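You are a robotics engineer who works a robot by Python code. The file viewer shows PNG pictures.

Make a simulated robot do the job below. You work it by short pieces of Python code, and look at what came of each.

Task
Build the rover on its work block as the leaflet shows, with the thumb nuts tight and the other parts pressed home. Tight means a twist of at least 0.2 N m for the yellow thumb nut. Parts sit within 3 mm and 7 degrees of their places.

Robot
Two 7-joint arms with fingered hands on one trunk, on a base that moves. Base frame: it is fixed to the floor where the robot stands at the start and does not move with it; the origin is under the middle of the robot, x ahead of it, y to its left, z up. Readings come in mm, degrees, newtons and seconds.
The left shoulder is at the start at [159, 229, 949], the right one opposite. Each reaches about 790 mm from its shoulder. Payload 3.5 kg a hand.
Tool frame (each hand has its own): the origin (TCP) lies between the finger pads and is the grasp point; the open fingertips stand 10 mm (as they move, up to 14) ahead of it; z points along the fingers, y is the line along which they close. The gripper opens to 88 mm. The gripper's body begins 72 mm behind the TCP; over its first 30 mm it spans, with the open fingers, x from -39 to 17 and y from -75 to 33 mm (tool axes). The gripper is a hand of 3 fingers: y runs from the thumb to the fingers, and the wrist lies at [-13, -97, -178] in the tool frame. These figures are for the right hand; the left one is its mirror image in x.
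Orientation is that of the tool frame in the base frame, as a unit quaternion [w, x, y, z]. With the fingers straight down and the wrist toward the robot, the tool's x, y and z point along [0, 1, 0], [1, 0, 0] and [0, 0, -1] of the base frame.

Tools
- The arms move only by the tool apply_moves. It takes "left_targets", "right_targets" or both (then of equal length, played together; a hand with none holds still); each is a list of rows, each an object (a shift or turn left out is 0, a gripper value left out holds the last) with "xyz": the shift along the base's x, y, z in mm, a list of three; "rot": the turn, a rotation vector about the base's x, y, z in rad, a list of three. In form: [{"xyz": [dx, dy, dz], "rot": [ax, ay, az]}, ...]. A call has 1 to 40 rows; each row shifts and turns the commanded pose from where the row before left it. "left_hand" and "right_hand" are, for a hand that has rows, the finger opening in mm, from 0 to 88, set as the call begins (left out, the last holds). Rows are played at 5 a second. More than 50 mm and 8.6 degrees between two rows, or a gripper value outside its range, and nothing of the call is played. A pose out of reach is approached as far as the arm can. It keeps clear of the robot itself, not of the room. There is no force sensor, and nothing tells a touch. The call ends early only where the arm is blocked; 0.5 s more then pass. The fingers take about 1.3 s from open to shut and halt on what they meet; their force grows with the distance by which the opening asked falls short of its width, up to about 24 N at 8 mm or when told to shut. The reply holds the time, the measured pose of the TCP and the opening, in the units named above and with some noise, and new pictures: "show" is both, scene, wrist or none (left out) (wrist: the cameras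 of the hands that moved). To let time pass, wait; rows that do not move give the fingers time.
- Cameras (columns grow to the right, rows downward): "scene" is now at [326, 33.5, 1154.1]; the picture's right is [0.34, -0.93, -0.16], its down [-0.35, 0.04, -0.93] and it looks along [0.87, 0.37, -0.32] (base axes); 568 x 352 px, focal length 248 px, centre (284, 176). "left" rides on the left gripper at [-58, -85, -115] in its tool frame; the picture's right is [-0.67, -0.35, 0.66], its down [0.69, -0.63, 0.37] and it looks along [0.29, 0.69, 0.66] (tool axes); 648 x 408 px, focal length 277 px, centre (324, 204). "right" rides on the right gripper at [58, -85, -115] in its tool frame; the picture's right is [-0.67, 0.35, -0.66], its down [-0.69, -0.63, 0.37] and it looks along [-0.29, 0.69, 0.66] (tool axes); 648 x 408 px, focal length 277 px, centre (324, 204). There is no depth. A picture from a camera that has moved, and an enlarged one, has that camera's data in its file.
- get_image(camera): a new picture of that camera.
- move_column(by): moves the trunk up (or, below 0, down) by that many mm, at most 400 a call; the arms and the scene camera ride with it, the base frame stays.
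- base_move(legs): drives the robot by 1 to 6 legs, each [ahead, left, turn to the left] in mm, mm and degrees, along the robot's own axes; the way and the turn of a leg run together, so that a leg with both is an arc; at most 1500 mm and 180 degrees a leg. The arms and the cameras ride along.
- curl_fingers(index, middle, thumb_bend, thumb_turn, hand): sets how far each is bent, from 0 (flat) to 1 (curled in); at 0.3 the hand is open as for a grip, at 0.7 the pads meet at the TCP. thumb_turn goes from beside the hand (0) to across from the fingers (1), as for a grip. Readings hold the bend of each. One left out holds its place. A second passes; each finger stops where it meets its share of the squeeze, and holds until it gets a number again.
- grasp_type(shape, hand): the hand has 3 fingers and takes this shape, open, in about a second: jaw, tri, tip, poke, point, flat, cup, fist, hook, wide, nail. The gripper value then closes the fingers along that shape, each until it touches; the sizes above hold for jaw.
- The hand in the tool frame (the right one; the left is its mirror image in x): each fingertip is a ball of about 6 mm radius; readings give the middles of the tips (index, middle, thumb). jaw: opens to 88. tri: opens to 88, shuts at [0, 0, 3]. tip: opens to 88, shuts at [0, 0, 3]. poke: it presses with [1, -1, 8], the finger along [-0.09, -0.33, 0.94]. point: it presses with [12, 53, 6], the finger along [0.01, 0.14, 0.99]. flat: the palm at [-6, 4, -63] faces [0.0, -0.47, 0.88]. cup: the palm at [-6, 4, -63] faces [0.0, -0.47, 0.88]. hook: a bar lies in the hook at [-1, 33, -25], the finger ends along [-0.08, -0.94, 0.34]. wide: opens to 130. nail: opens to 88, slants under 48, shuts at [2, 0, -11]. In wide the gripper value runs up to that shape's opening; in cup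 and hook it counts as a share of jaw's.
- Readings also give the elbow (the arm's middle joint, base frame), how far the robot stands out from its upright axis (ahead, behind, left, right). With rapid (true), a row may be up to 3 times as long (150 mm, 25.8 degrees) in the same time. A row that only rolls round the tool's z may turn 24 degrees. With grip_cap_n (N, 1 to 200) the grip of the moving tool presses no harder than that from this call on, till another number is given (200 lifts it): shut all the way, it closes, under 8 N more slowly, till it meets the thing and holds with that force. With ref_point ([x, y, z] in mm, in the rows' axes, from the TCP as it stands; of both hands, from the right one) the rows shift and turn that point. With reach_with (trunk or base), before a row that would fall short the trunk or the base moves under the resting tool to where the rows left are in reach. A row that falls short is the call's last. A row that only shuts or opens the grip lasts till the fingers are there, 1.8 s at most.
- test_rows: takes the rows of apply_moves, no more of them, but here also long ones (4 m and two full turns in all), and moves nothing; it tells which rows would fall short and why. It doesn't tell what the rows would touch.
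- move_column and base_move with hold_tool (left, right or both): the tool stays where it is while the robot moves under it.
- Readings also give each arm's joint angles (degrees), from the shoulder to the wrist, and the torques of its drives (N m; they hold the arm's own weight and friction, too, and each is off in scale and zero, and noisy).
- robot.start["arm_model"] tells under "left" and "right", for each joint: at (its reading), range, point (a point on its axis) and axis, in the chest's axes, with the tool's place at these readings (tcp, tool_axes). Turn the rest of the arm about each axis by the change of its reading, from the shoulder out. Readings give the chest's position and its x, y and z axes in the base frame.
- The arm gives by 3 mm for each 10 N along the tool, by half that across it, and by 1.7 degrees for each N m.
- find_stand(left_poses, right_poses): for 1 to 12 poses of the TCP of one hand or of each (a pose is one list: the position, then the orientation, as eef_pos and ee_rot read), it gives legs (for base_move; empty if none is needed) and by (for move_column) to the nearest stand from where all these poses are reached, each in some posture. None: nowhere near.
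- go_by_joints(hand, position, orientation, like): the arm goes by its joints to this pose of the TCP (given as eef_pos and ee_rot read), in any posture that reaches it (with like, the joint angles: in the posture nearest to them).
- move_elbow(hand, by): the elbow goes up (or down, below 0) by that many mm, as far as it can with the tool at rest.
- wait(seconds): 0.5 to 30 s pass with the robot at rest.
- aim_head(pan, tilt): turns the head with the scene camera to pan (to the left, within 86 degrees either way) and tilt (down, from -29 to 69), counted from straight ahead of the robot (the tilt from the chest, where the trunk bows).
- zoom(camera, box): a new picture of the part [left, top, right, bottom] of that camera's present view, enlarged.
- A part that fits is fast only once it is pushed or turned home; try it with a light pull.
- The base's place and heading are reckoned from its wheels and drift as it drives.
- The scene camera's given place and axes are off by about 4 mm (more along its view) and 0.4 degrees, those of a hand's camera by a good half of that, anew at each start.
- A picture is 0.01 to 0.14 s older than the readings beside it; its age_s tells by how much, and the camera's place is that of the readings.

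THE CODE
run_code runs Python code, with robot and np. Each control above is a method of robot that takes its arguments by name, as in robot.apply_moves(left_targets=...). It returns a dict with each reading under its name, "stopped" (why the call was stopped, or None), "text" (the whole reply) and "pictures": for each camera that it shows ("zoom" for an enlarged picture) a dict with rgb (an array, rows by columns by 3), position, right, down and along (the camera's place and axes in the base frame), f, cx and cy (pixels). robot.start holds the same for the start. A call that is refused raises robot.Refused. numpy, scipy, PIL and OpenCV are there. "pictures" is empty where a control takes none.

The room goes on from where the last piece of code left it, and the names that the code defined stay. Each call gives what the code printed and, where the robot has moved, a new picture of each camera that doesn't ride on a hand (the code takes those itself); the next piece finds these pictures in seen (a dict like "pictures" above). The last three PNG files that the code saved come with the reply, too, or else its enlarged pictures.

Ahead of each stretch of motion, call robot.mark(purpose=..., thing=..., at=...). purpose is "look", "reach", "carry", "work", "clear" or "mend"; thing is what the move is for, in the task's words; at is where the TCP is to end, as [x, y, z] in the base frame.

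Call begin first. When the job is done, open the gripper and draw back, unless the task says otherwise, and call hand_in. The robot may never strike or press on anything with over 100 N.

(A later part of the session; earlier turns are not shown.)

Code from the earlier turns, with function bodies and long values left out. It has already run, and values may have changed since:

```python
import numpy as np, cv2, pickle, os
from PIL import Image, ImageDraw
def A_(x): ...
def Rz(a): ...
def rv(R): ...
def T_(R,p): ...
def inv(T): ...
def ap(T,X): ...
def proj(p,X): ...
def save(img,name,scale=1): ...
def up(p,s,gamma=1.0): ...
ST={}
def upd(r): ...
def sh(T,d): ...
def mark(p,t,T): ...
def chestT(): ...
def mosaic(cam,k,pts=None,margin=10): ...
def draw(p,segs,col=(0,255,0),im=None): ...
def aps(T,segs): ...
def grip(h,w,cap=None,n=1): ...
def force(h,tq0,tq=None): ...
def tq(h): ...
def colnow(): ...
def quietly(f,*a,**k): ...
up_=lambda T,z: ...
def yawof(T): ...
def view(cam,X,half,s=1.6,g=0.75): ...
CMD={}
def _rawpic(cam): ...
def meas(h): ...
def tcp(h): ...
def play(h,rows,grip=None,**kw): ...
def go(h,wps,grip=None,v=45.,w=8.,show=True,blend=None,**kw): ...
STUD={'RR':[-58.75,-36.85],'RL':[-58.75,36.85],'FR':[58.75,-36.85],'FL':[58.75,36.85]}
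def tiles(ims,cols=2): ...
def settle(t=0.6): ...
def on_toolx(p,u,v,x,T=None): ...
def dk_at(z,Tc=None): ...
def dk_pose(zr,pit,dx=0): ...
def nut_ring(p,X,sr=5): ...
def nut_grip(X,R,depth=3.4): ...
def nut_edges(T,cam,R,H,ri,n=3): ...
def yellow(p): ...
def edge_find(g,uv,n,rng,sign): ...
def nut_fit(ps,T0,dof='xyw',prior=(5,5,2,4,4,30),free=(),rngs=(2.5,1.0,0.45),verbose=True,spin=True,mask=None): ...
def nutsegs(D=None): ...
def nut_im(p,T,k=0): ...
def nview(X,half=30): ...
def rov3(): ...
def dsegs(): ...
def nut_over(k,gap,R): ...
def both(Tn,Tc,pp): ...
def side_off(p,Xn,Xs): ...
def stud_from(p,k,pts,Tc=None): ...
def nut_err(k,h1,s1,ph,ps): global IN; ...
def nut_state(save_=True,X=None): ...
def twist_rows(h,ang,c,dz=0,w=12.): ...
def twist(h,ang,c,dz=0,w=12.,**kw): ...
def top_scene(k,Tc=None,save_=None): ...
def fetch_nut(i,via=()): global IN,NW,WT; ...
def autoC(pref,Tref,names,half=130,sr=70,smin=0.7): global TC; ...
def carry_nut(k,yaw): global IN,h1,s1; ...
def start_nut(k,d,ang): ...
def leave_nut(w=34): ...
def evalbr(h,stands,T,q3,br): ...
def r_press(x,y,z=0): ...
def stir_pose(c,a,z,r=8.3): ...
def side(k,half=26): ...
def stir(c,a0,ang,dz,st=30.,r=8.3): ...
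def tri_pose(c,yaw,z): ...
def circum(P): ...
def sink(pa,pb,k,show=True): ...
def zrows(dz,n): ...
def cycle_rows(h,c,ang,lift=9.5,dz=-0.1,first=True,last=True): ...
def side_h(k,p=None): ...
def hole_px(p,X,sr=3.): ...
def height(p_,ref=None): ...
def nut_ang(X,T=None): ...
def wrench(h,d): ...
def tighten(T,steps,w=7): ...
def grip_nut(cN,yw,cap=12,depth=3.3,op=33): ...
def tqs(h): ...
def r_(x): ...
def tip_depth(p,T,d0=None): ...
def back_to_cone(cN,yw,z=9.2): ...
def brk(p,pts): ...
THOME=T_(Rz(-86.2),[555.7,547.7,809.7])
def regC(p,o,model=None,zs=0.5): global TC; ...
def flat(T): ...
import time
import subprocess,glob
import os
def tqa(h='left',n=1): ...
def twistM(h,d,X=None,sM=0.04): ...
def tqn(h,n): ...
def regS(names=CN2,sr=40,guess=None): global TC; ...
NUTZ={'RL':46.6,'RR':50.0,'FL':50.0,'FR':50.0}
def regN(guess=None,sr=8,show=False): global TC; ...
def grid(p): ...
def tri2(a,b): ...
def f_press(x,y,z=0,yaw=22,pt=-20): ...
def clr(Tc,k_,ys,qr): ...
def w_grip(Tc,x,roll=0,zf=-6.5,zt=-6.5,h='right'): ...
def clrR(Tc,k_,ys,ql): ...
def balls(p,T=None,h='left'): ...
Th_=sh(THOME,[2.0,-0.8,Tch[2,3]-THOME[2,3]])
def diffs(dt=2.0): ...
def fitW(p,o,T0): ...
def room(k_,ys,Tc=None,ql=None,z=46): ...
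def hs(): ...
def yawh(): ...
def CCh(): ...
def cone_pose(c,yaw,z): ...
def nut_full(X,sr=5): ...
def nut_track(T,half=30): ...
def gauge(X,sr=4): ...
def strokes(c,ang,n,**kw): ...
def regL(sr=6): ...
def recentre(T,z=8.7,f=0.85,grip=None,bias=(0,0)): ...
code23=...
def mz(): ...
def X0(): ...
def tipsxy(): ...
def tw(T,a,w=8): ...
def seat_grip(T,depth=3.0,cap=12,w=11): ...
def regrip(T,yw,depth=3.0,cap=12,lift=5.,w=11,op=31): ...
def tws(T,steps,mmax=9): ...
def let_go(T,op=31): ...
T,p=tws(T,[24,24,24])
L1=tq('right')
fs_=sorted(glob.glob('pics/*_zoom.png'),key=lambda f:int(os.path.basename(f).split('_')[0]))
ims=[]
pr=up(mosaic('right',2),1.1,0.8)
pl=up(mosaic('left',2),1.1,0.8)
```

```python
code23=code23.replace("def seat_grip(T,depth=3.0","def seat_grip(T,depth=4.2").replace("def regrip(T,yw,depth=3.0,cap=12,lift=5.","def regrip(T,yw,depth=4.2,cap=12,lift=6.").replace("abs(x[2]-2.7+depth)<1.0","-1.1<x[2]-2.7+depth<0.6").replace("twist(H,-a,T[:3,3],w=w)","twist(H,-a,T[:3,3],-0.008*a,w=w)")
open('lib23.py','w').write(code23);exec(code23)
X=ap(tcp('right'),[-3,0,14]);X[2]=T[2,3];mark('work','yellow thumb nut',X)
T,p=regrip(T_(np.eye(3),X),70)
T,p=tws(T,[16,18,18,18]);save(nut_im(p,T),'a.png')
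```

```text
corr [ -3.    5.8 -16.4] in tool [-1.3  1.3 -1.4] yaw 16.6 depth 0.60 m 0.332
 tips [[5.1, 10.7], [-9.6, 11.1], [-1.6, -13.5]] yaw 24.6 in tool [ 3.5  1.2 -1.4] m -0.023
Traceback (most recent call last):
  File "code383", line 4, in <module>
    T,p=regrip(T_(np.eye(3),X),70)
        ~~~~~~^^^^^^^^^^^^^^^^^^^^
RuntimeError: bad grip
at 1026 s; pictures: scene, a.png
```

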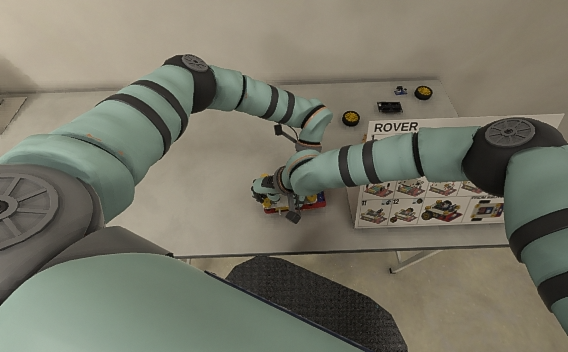

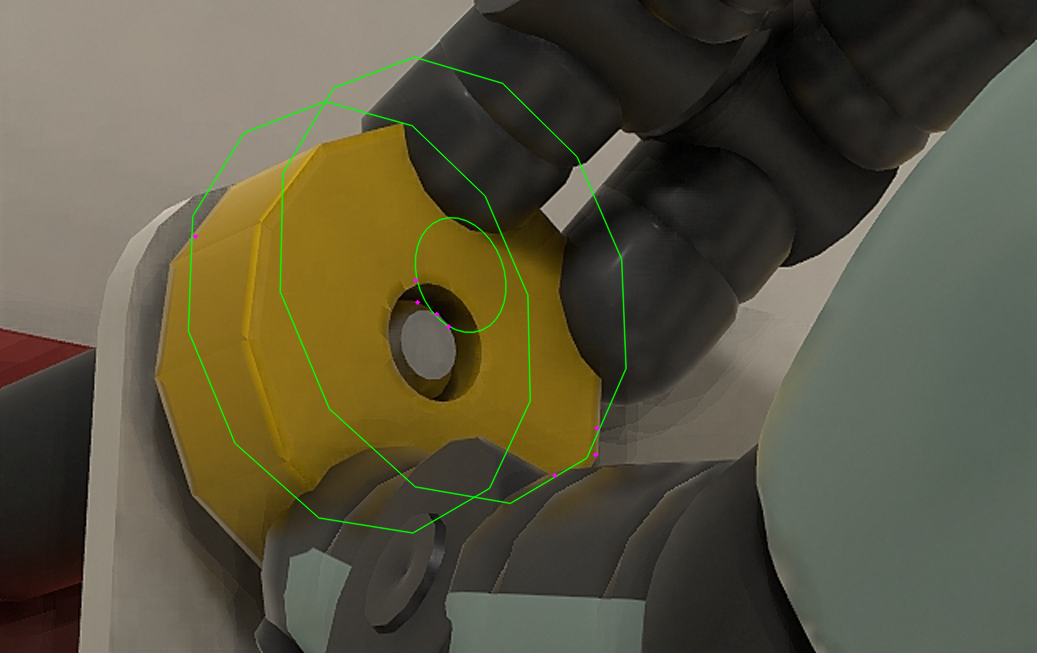

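```python
X=ap(tcp('right'),[-1,0,0]);pl=view('left',X,36,g=0.75);save(pl['rgb'],'a.png')
p=view('right',X,30,g=0.9);c0,s_=nut_ring(p,X,6);T=nut_fit(p,T_(np.eye(3),c0),'xyw');T=nut_fit(p,T,'xyzw',prior=(5,5,4,4,4,30));print(ap(inv(tcp('right')),T[:3,3]),ST['right_fingertips'],(meas('right')[:3,3]-tcp('right')[:3,3]).round(1))
save(draw(p,aps(T,nutsegs())+balls(p,h='right')),'b.png')
```

```text
camera off its commanded pose [-2.6 -2.7  4.6] [ 0.4 -1.5  0. ]
camera off its commanded pose [-2.6 -2.7  4.6] [ 0.4 -1.5  0. ]
nut [503.99 609.83 853.92] tilt [0. 0.] yaw 17.4 {} fit 32/39
nut [505.05 610.54 852.46] tilt [0. 0.] yaw 18.7 {} fit 31/39
[ 1.43 -2.74  1.46] [[5.1, 10.7, 2.8], [-9.6, 11.1, 3.6], [-1.6, -13.5, 2.1]] [ 0.5 -0.1  3.4]
at 1029 s; pictures: a.png, b.png
```

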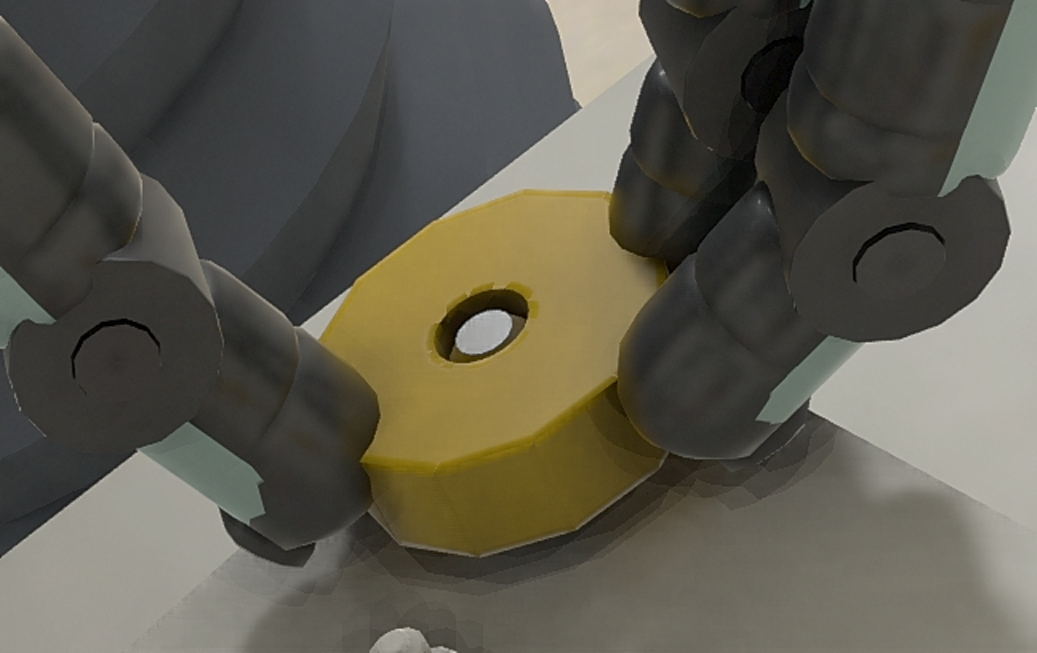

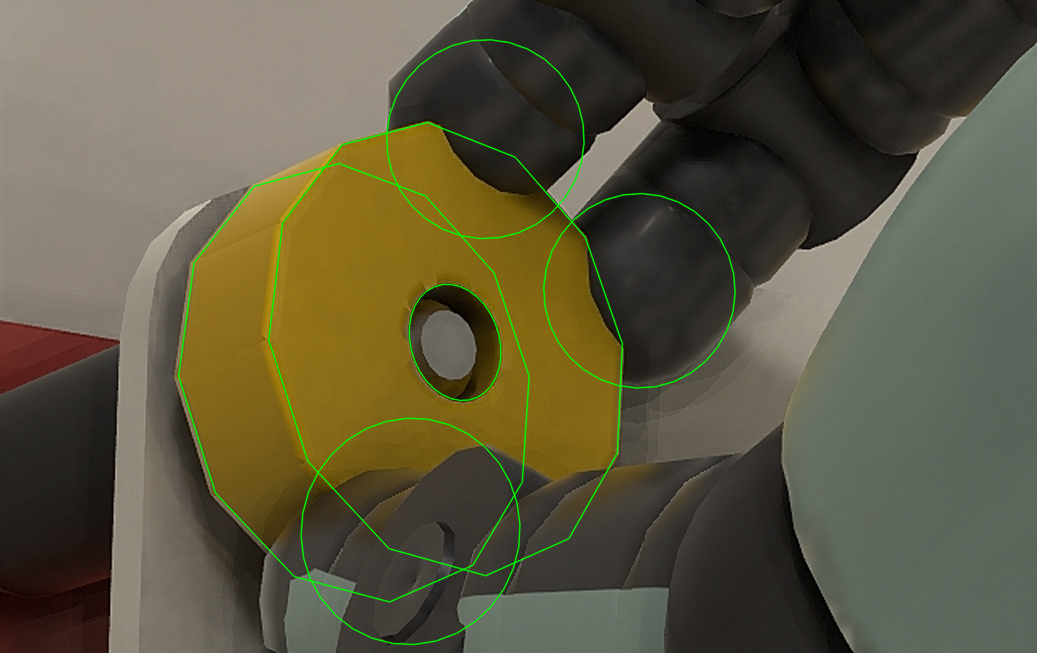

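```python
u=proj(_rawpic('right'),X);box=[u[0]-62,u[1]-39,u[0]+62,u[1]+39];ims=[];t0=time.time()
for i in range(9):
    z=robot.zoom(camera='right',box=[float(b) for b in box]);im=np.array(z['pictures']['zoom']['rgb'][::1,::1]);cv2.putText(im,str(z['taken'])[:30],(5,20),0,0.6,(255,0,0),2);ims.append(im[:,100:560])
print(time.time()-t0);save(tiles(ims,3),'a.png')
```

```text
Traceback (most recent call last):
  File "code385", line 3, in <module>
    z=robot.zoom(camera='right',box=[float(b) for b in box]);im=np.array(z['pictures']['zoom']['rgb'][::1,::1]);cv2.putText(im,str(z['taken'])[:30],(5,20),0,0.6,(255,0,0),2);ims.append(im[:,100:560])
                                                                                                                                   ~^^^^^^^^^
KeyError: 'taken'
at 1029 s; pictures: 2755_zoom.png
```

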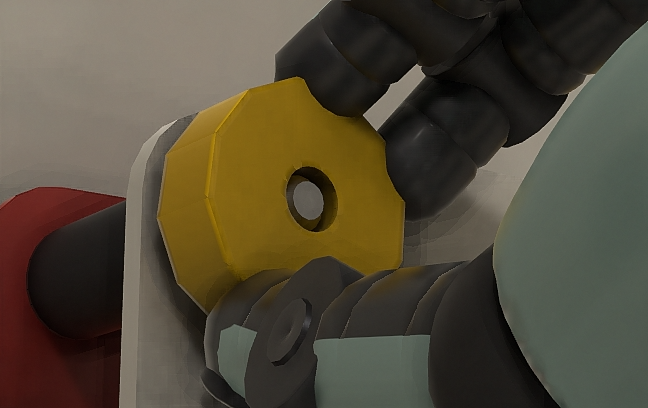

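```python
quietly(grip,'right',31,12);play('right',zrows(13,3));settle(0.4)
print((meas('left')[:3,3]-tcp('left')[:3,3]).round(1),np.degrees(rv(meas('left')[:3,:3]@tcp('left')[:3,:3].T)).round(1),A_(ST['left_joint angles']),ST['left_fingertips'])
NUTZ['RR']=46.8;Tc,pl=regL(9);save(draw(pl,aps(Tc,dsegs())),'a.png')
save(view('scene',ap(THOME,[0,0,120]),170),'b.png')
```

```text
[ 0.3 -1.4  1.8] [ 0.2 -1.   0.1] [ 73.2  32.6 -98.7  70.4 -86.   93.7  41.8] [[-5.1, 51.1, 1.0], [10.4, 46.4, 4.3], [-3.0, -55.3, -0.6]]
camera off its commanded pose [-1.5 -2.5  3.7] [ 0.2 -1.   0.1]
camera off its commanded pose [-1.5 -2.5  3.6] [ 0.2 -1.   0.1]
camera off its commanded pose [-1.5 -2.5  3.6] [ 0.2 -1.   0.1]
camera off its commanded pose [-1.5 -2.5  3.6] [ 0.2 -1.   0.1]
camera off its commanded pose [-1.5 -2.5  3.6] [ 0.2 -1.   0.1]
C [555.82 557.56 810.83] [  0.2   -0.26 -80.54] sd [0.61 0.7  0.41 0.73 1.06 0.46] 
 rms 0.03 [('l0.nRL', 0.03), ('l0.nFL', 0.03), ('l0.nRR', 0.01)] cam dev [0.]
['nRR', 'nRL', 'nFL']
 offset [-10.77  -1.17   1.57] rot [ 0.21 -0.25  5.66]
at 1034 s; pictures: scene, a.png, b.png
```

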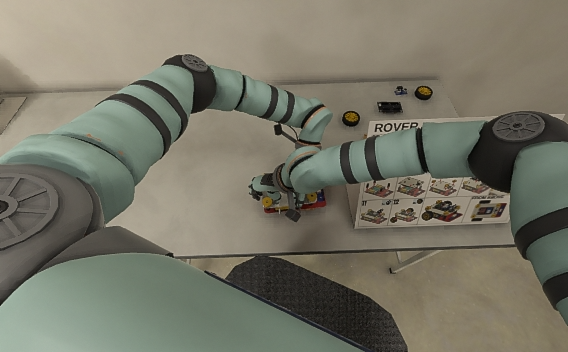

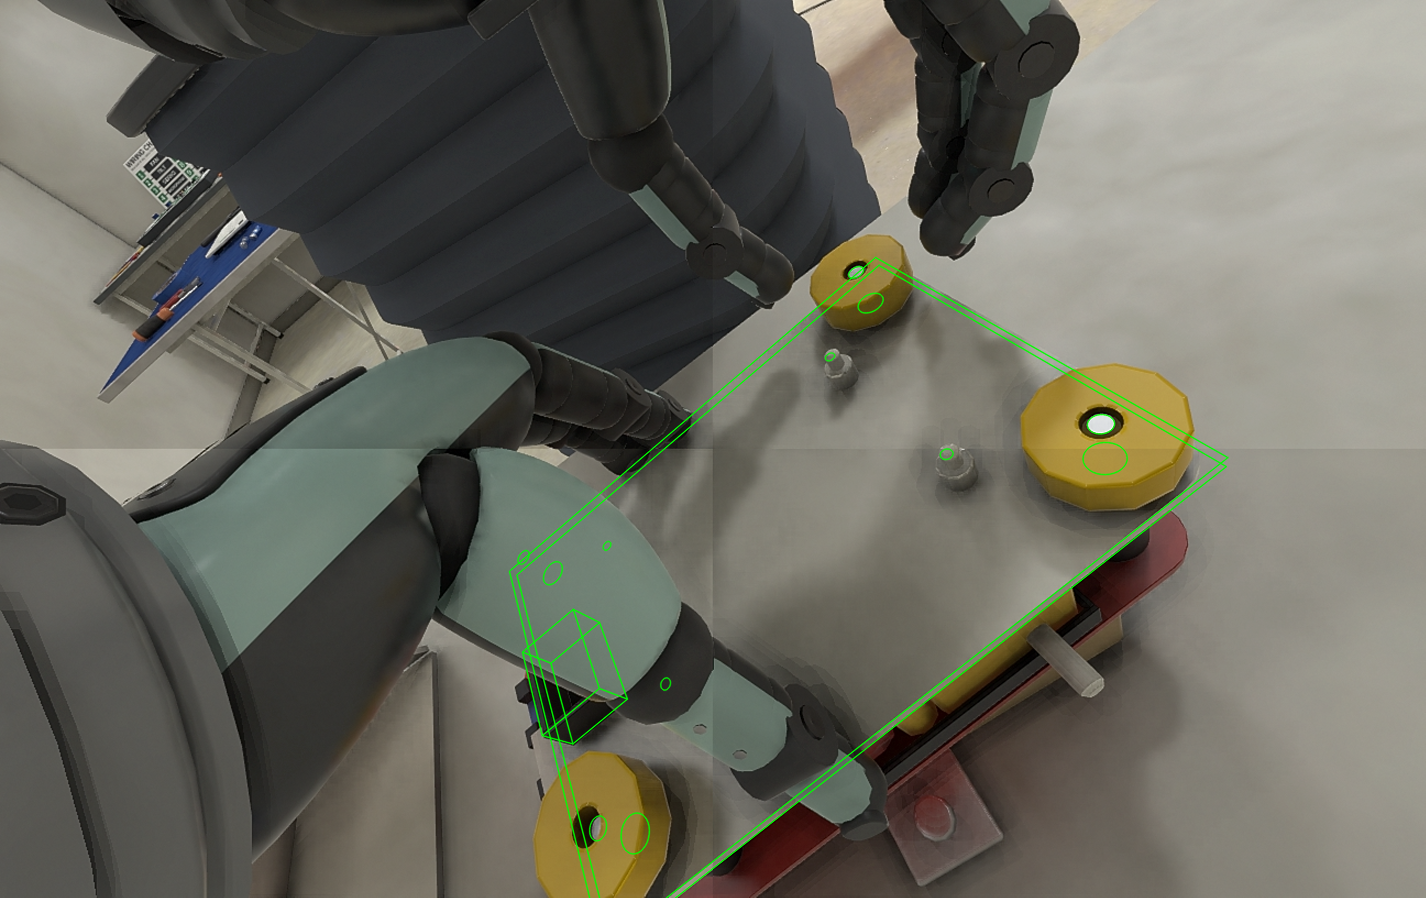

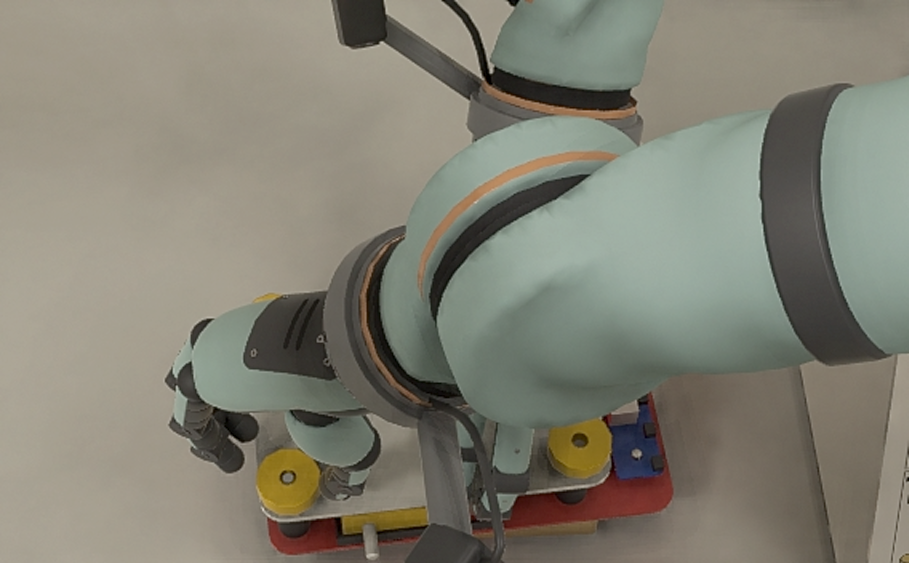

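```python
m_=meas('left');CMD['left']=T_(m_[:3,:3],tcp('left')[:3,3]+0.8*(m_[:3,3]-tcp('left')[:3,3]));INW=inv(tcp('left'))@Tc
Te=T_(Rz(yawof(THOME)-0.5),[Th_[0,3],Th_[1,3],0])@inv(T_(Rz(yawof(Tc)),[Tc[0,3],Tc[1,3],0]))@tcp('left');mark('mend','chassis',Te)
go('left',[Te],v=3.5,w=1.8,blend=0);settle(0.4);Tc,pl=regL(7);INW=inv(tcp('left'))@Tc;print(ST['left_fingertips'])
code23=code23.replace("NF['m0']=mz();quietly(grip,H,w,cap,n=5);T,p=nut_track(T)","NF['m0']=mz();quietly(grip,H,0,7);upd(robot.wait(seconds=0.5));print(' 7N',ST[H+'_gripper_width'],tipsxy());quietly(grip,H,0,cap);upd(robot.wait(seconds=0.5));T,p=nut_z(T)")
code23+='''
def nut_z(T):
    T,p=nut_track(T);return nut_fit(p,T,'xyzw',prior=(5,5,1.5,4,4,30),verbose=False,spin=False),p
'''
code23=code23.replace("Tn,p=nut_track(T);dy=(y0-yawof(Tn)+3)","Tn,p=nut_z(T);dy=(y0-yawof(Tn)+3)").replace("ap(inv(tcp(H)),Tn[:3,3])[:2].round(1),'tips',tipsxy()","ap(inv(tcp(H)),Tn[:3,3]).round(1),'tips',tipsxy()").replace("or NF['m']>mmax","or NF['m']>mmax or x[2]>1.2")
open('lib23.py','w').write(code23);exec(code23)
X=ap(Tc,STUD['RR']+[NUTZ['RR']])+A_([-2,-1,-3]);mark('work','yellow thumb nut',X)
T,p=regrip(T_(np.eye(3),X),66);save(nut_im(p,T),'a.png')
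```

```text
left at [555.4 533.8 839.9] e [0.1 0.8 0.5] [ 0.3 -0.1  0.2] w 89.4 q [  75.   29. -100.   68.  -87.   96.   37.] elb [ 564.  706. 1172.] t 1036.1
Traceback (most recent call last):
  File "code387", line 3, in <module>
    go('left',[Te],v=3.5,w=1.8,blend=0);settle(0.4);Tc,pl=regL(7);INW=inv(tcp('left'))@Tc;print(ST['left_fingertips'])
                                                          ~~~~^^^
  File "code375", line 12, in regL
    U=joint({'C':dict(m=M,T=T0,prior=[8,8,1.5,1.5,1.5,6])},[(p,{'C':o})],cs=(.01,.01));Tc=U['C'][0];print(list(o));rel(Th_,Tc);return Tc,p
ValueError: need at least one array to concatenate
at 1038 s; pictures: scene, 2771_zoom.png, 2772_zoom.png, 2773_zoom.png
```

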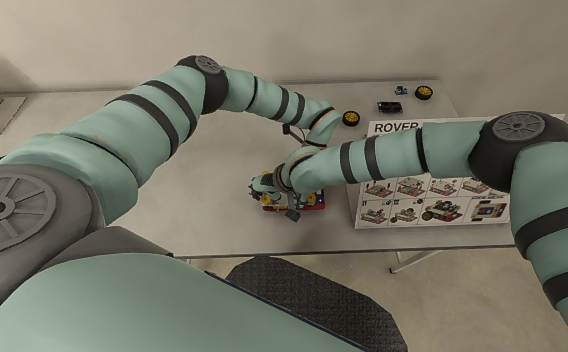

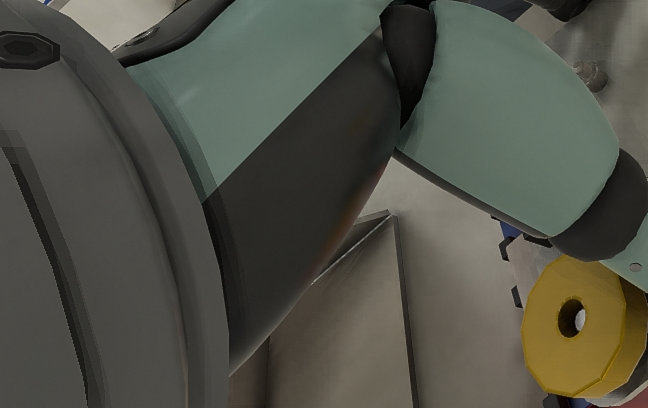

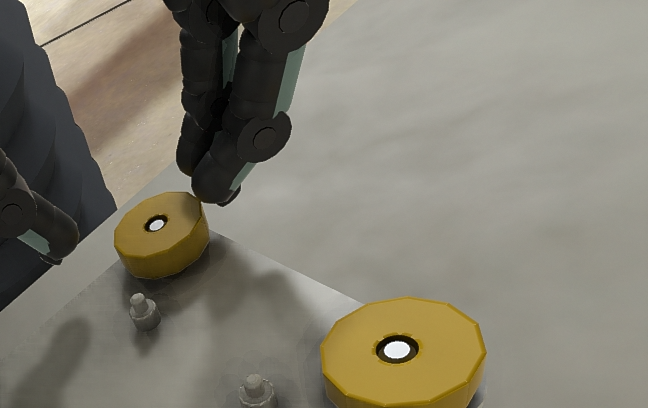

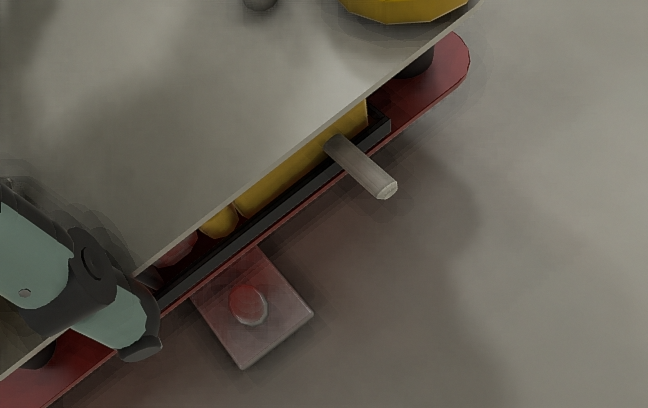

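```python
INW=inv(tcp('left'))@sh(Tc,[0,-2,0]);Tc,pl=regL(10);INW=inv(tcp('left'))@Tc;print(ST['left_fingertips'],ap(inv(INW),A_(ST['left_fingertips'])).round(1));save(draw(pl,aps(Tc,dsegs())+balls(pl)),'a.png')
Xf=ap(tcp('left'),[2,48,0]);pr=view('right',Xf,40,g=0.7);save(pr['rgb'],'b.png')
```

```text
C [557.97 557.63 810.93] [  0.54  -0.6  -86.88] sd [0.52 0.65 0.49 0.74 1.02 0.48] 
 rms 0.01 [('l0.nRR', 0.02), ('l0.nRL', 0.01), ('l0.nFL', 0.01)] cam dev [0.]
['nRR', 'nRL', 'nFL']
 offset [-10.69   0.98   1.66] rot [ 0.54 -0.61 -0.68]
[[-5.1, 51.1, 1.0], [10.3, 47.0, 3.9], [-3.2, -55.8, -1.1]] [[ 14.4 -54.1  30. ]
 [ 29.  -51.3  23.7]
 [ 25.9  52.2  29.5]]
at 1038 s; pictures: a.png, b.png
```

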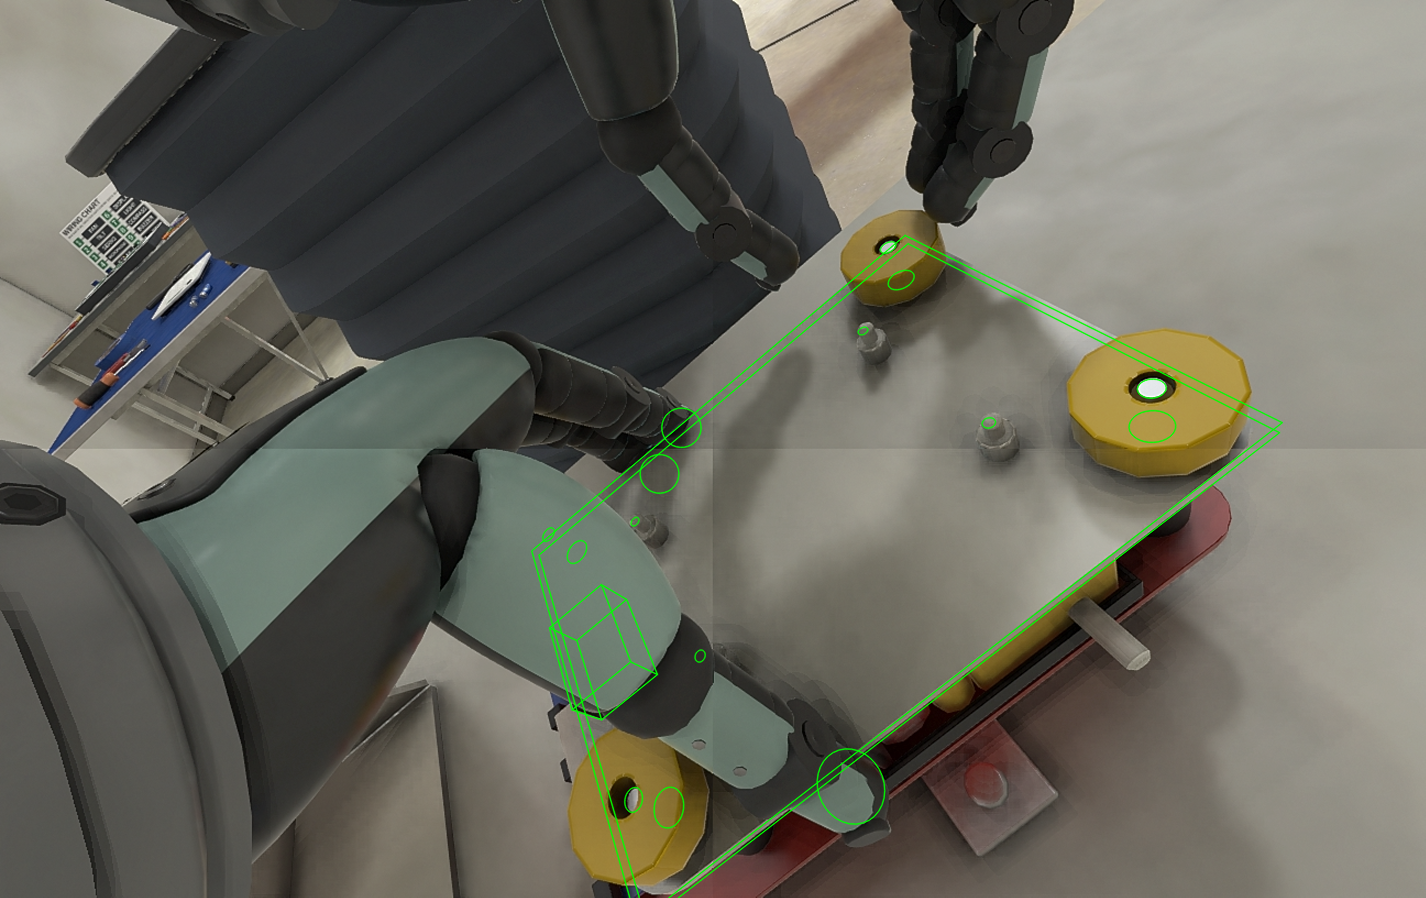

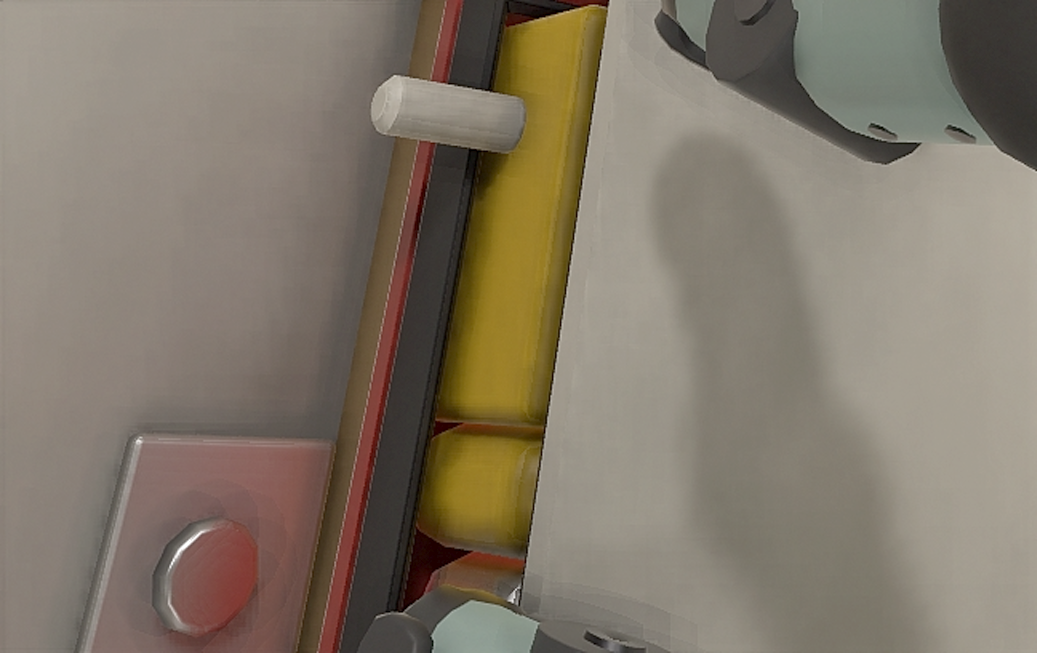

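```python
code23=code23.replace("NF['m0']=mz();quietly(grip,H,w,cap,n=5);T,p=nut_track(T)","NF['m0']=mz();quietly(grip,H,0,7);upd(robot.wait(seconds=0.5));print(' 7N',ST[H+'_gripper_width'],tipsxy());quietly(grip,H,0,cap);upd(robot.wait(seconds=0.5));T,p=nut_z(T)")
code23+='''
def nut_z(T):
    T,p=nut_track(T);return nut_fit(p,T,'xyzw',prior=(5,5,1.5,4,4,30),verbose=False,spin=False),p
'''
code23=code23.replace("Tn,p=nut_track(T);dy=(y0-yawof(Tn)+3)","Tn,p=nut_z(T);dy=(y0-yawof(Tn)+3)").replace("ap(inv(tcp(H)),Tn[:3,3])[:2].round(1),'tips',tipsxy()","ap(inv(tcp(H)),Tn[:3,3]).round(1),'tips',tipsxy()").replace("or NF['m']>mmax","or NF['m']>mmax or x[2]>1.2")
open('lib23.py','w').write(code23);exec(code23)
X=ap(Tc,STUD['RR']+[NUTZ['RR']])+A_([-2,-1,-3]);mark('work','yellow thumb nut',X)
T,p=regrip(T_(np.eye(3),X),68);save(nut_im(p,T),'a.png');print(ST['t'],ST['right_gripper_width'])
```

```text
corr [ -1.5   1.9 -13.2] in tool [-2.9  0.3 -2.6] yaw 8.6 depth 0.60 m 0.351
 corr [1.1 0.2 1.1] in tool [-3.  -0.5 -1. ] yaw 8.4 depth 0.60 m 0.261
 7N 9.7 [[6.0, 5.2], [-9.8, 13.8], [0.9, -15.1]]
 tips [[3.8, -7.1], [-11.2, 10.1], [-5.0, 1.1]] yaw 19.9 in tool [-5.  -0.5 -1. ] m -0.047
Traceback (most recent call last):
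  File "code389", line 9, in <module>
    T,p=regrip(T_(np.eye(3),X),68);save(nut_im(p,T),'a.png');print(ST['t'],ST['right_gripper_width'])
        ~~~~~~^^^^^^^^^^^^^^^^^^^^
RuntimeError: bad grip
at 1045 s; pictures: scene, a.png
```

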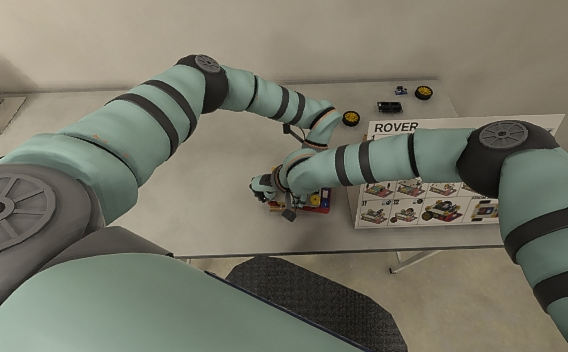

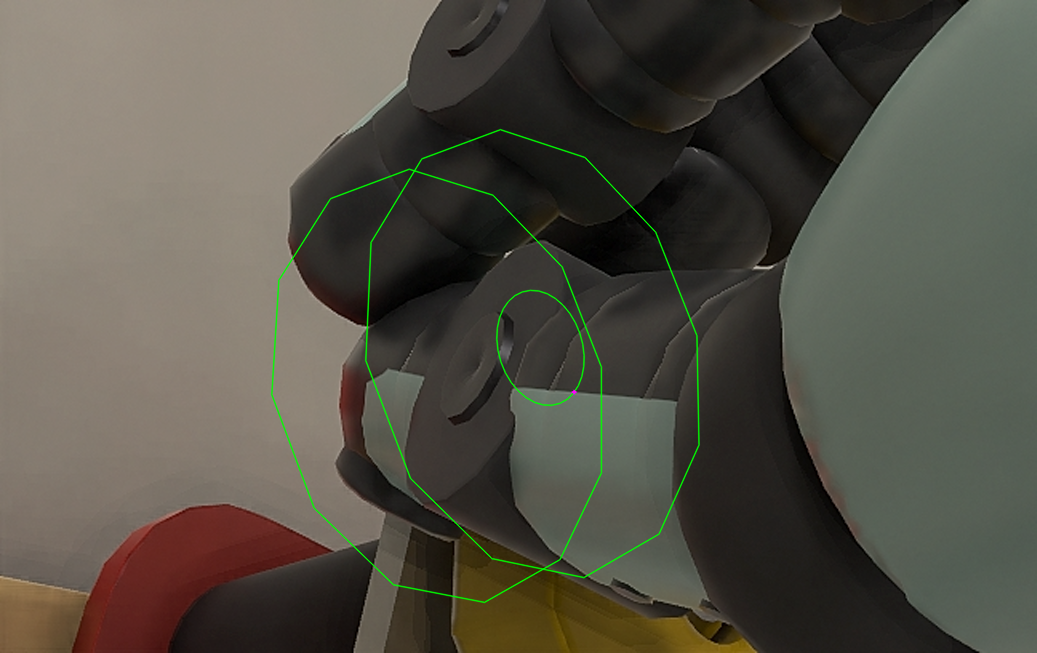

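```python
pl=up(mosaic('left',2),1.1,0.8);save(draw(pl,aps(Tc,dsegs())),'a.png');pr=up(mosaic('right',2),1.1,0.8);save(pr,'b.png')
print(ST['left_fingertips'],(meas('left')[:3,3]-tcp('left')[:3,3]).round(1),(meas('right')[:3,3]-tcp('right')[:3,3]).round(1))
fs_=sorted(glob.glob('pics/*_zoom.png'),key=lambda f:int(os.path.basename(f).split('_')[0]));ims=[]
for f in fs_[-12:-8]:
    im=np.array(Image.open(f).convert('RGB'));cv2.putText(im,os.path.basename(f),(5,20),0,0.6,(255,0,0),2);ims.append(im)
save(tiles(ims,2),'c.png')
```

```text
[[-6.7, 49.4, 2.7], [9.6, 46.8, 4.3], [0.9, -58.9, -1.9]] [-0.8 -0.5 -0.7] [1.4 0.5 1.5]
at 1046 s; pictures: a.png, b.png, c.png
```

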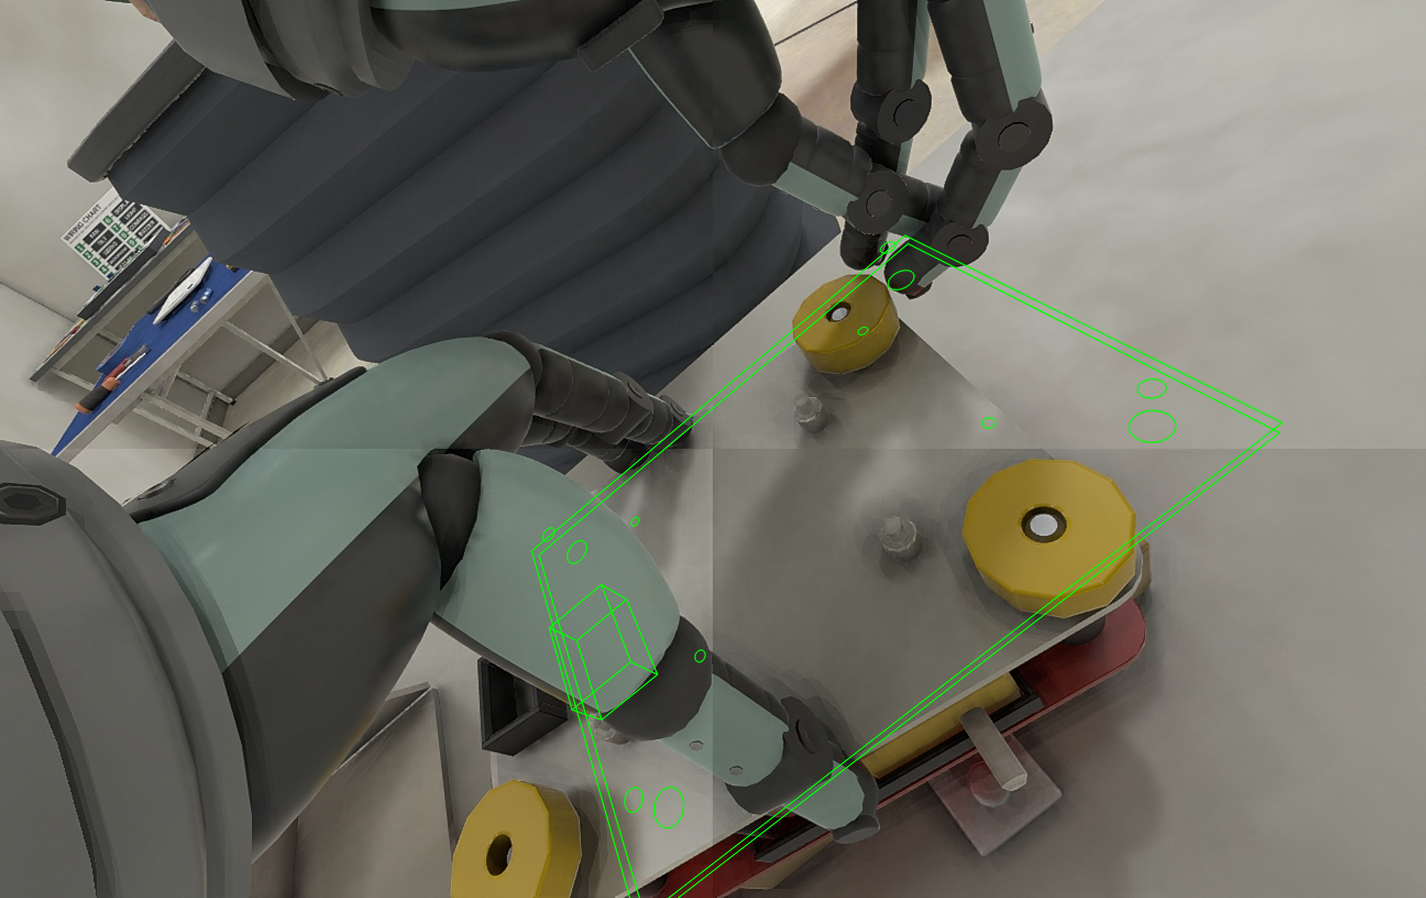

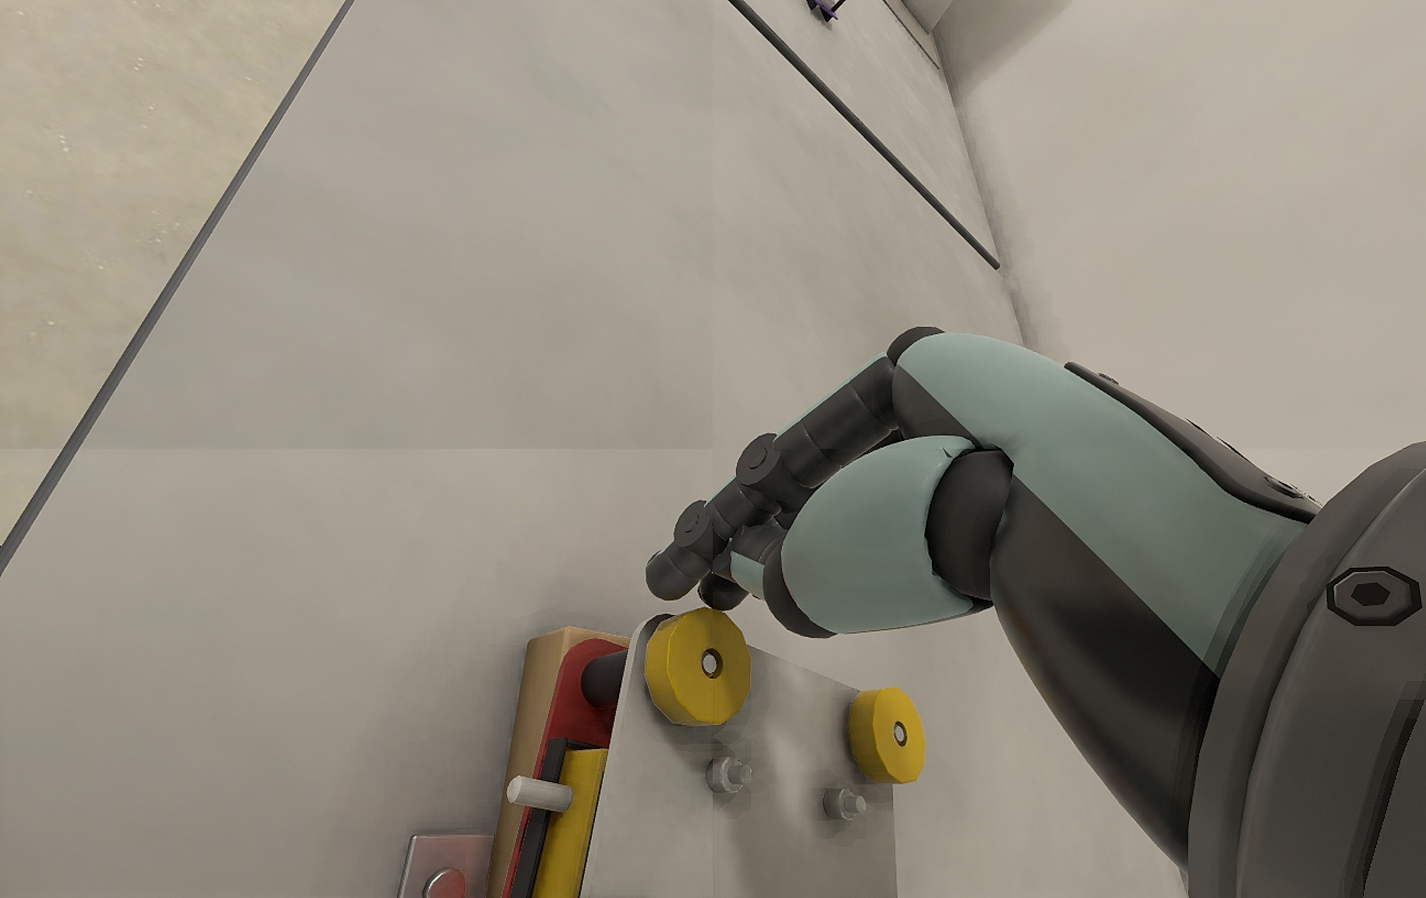

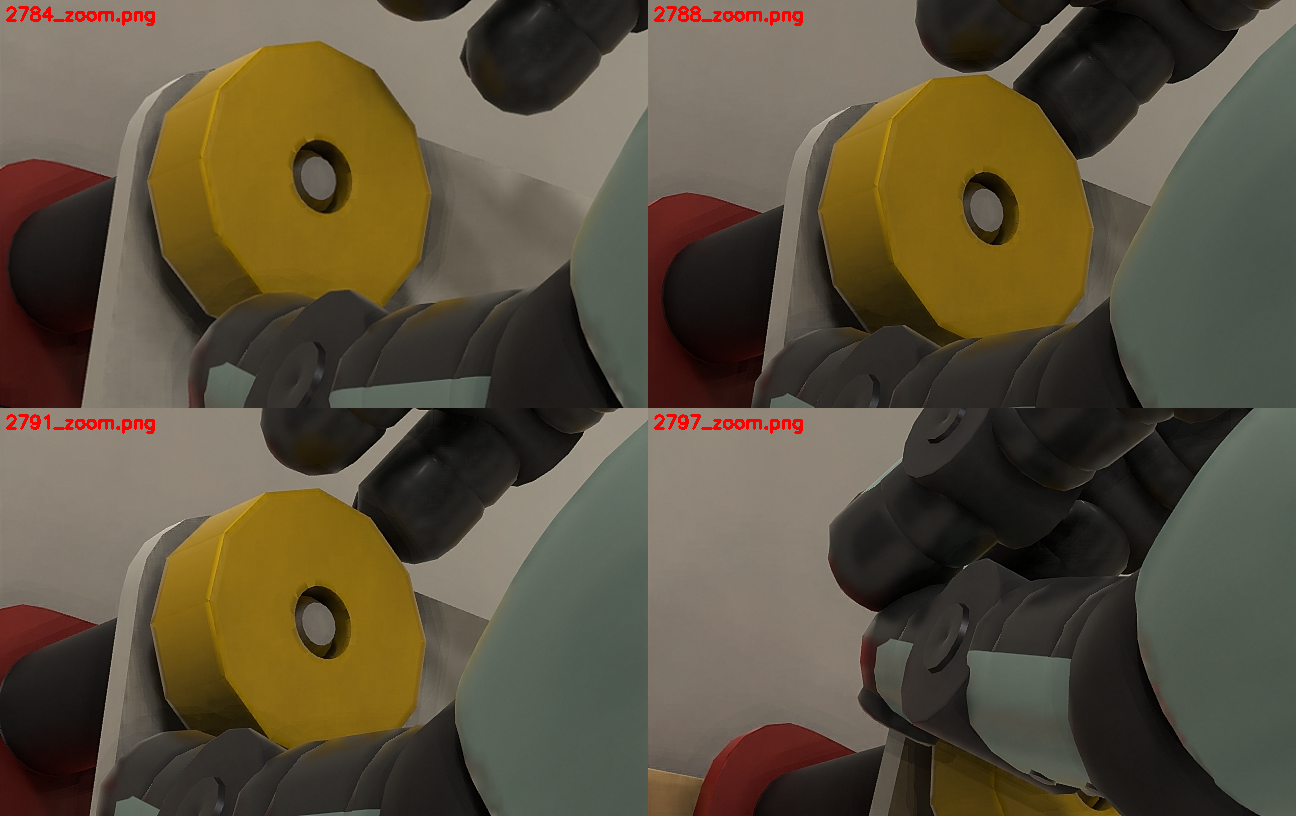

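```python
mark('clear','yellow thumb nut',up_(tcp('right'),25))
play('right',zrows(18,3));play('right',zrows(12,2),grip=19,grip_cap_n=200);settle(0.3)
INW=inv(tcp('left'))@Th_@T_(Rz(-7),[12,3,1.5]);Tc,pl=regL(9);INW=inv(tcp('left'))@Tc;save(draw(pl,aps(Tc,dsegs())+balls(pl)),'a.png');print(ap(inv(INW),A_(ST['left_fingertips'])).round(1),yawof(tcp('left'))-90)
```

```text
C [559.05 532.37 810.65] [  0.52  -0.26 -92.84] sd [0.64 0.91 0.34 0.82 0.92 0.38] 
 rms 0.02 [('l0.nRR', 0.03), ('l0.nRL', 0.01), ('l0.nFL', 0.01)] cam dev [0.]
['nRR', 'nRL', 'nFL']
 offset [14.59  0.39  1.38] rot [ 0.51 -0.29 -6.63]
[[ -6.  -54.4  29.2]
 [  8.1 -50.2  24. ]
 [ -3.3  51.7  29.7]] -181.9682696397488
at 1050 s; pictures: scene, a.png
```

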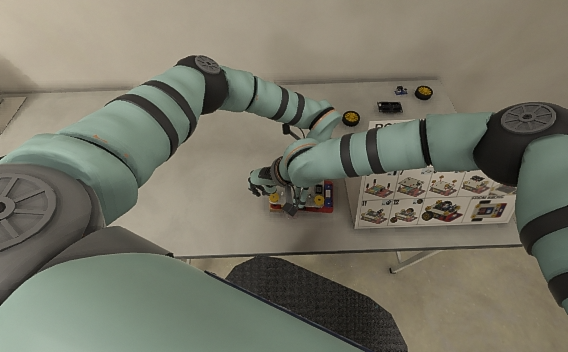

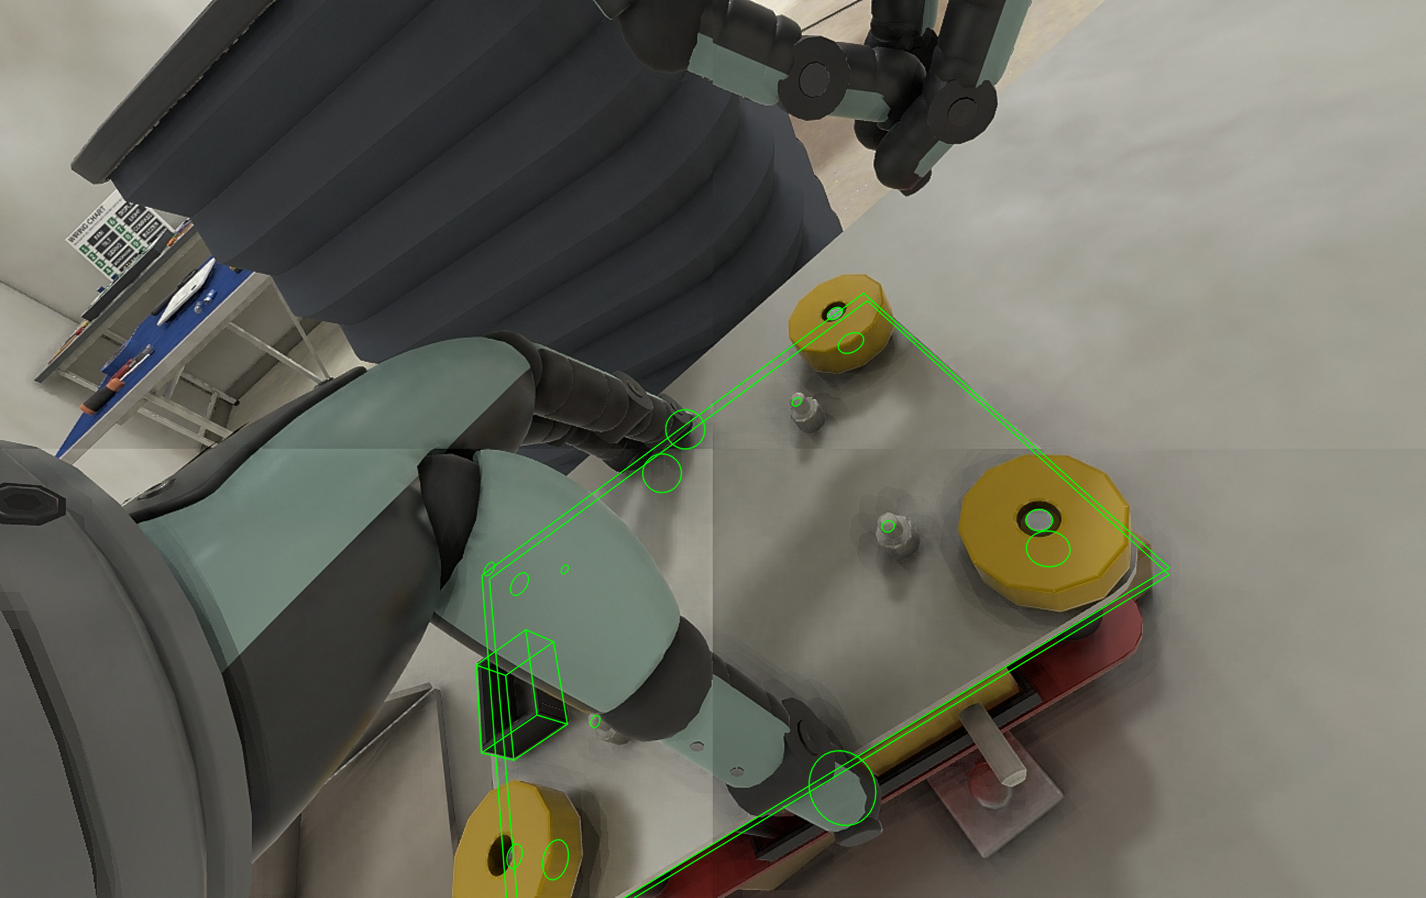

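```python
print(ST['right_fingertips'],ST['right_gripper_width'])
grip('right',45,200);upd(robot.wait(seconds=0.5));print(ST['right_fingertips']);save(view('right',ap(tcp('right'),[0,0,-10]),50,g=0.7)['rgb'],'a.png')
```

```text
[[7.7, 4.3, 0.9], [-11.4, 5.4, 0.1], [-1.1, 13.2, -8.0]] 7.2
width 44.2 tips [[5.6, 27.6, 5.0], [-8.3, 27.0, 2.9], [0.0, -27.9, 2.1]] pos [514.9, 614.3, 884.8] None
[[5.6, 27.6, 5.0], [-8.3, 27.0, 2.9], [0.0, -27.9, 2.1]]
at 1051 s; pictures: scene, a.png
```

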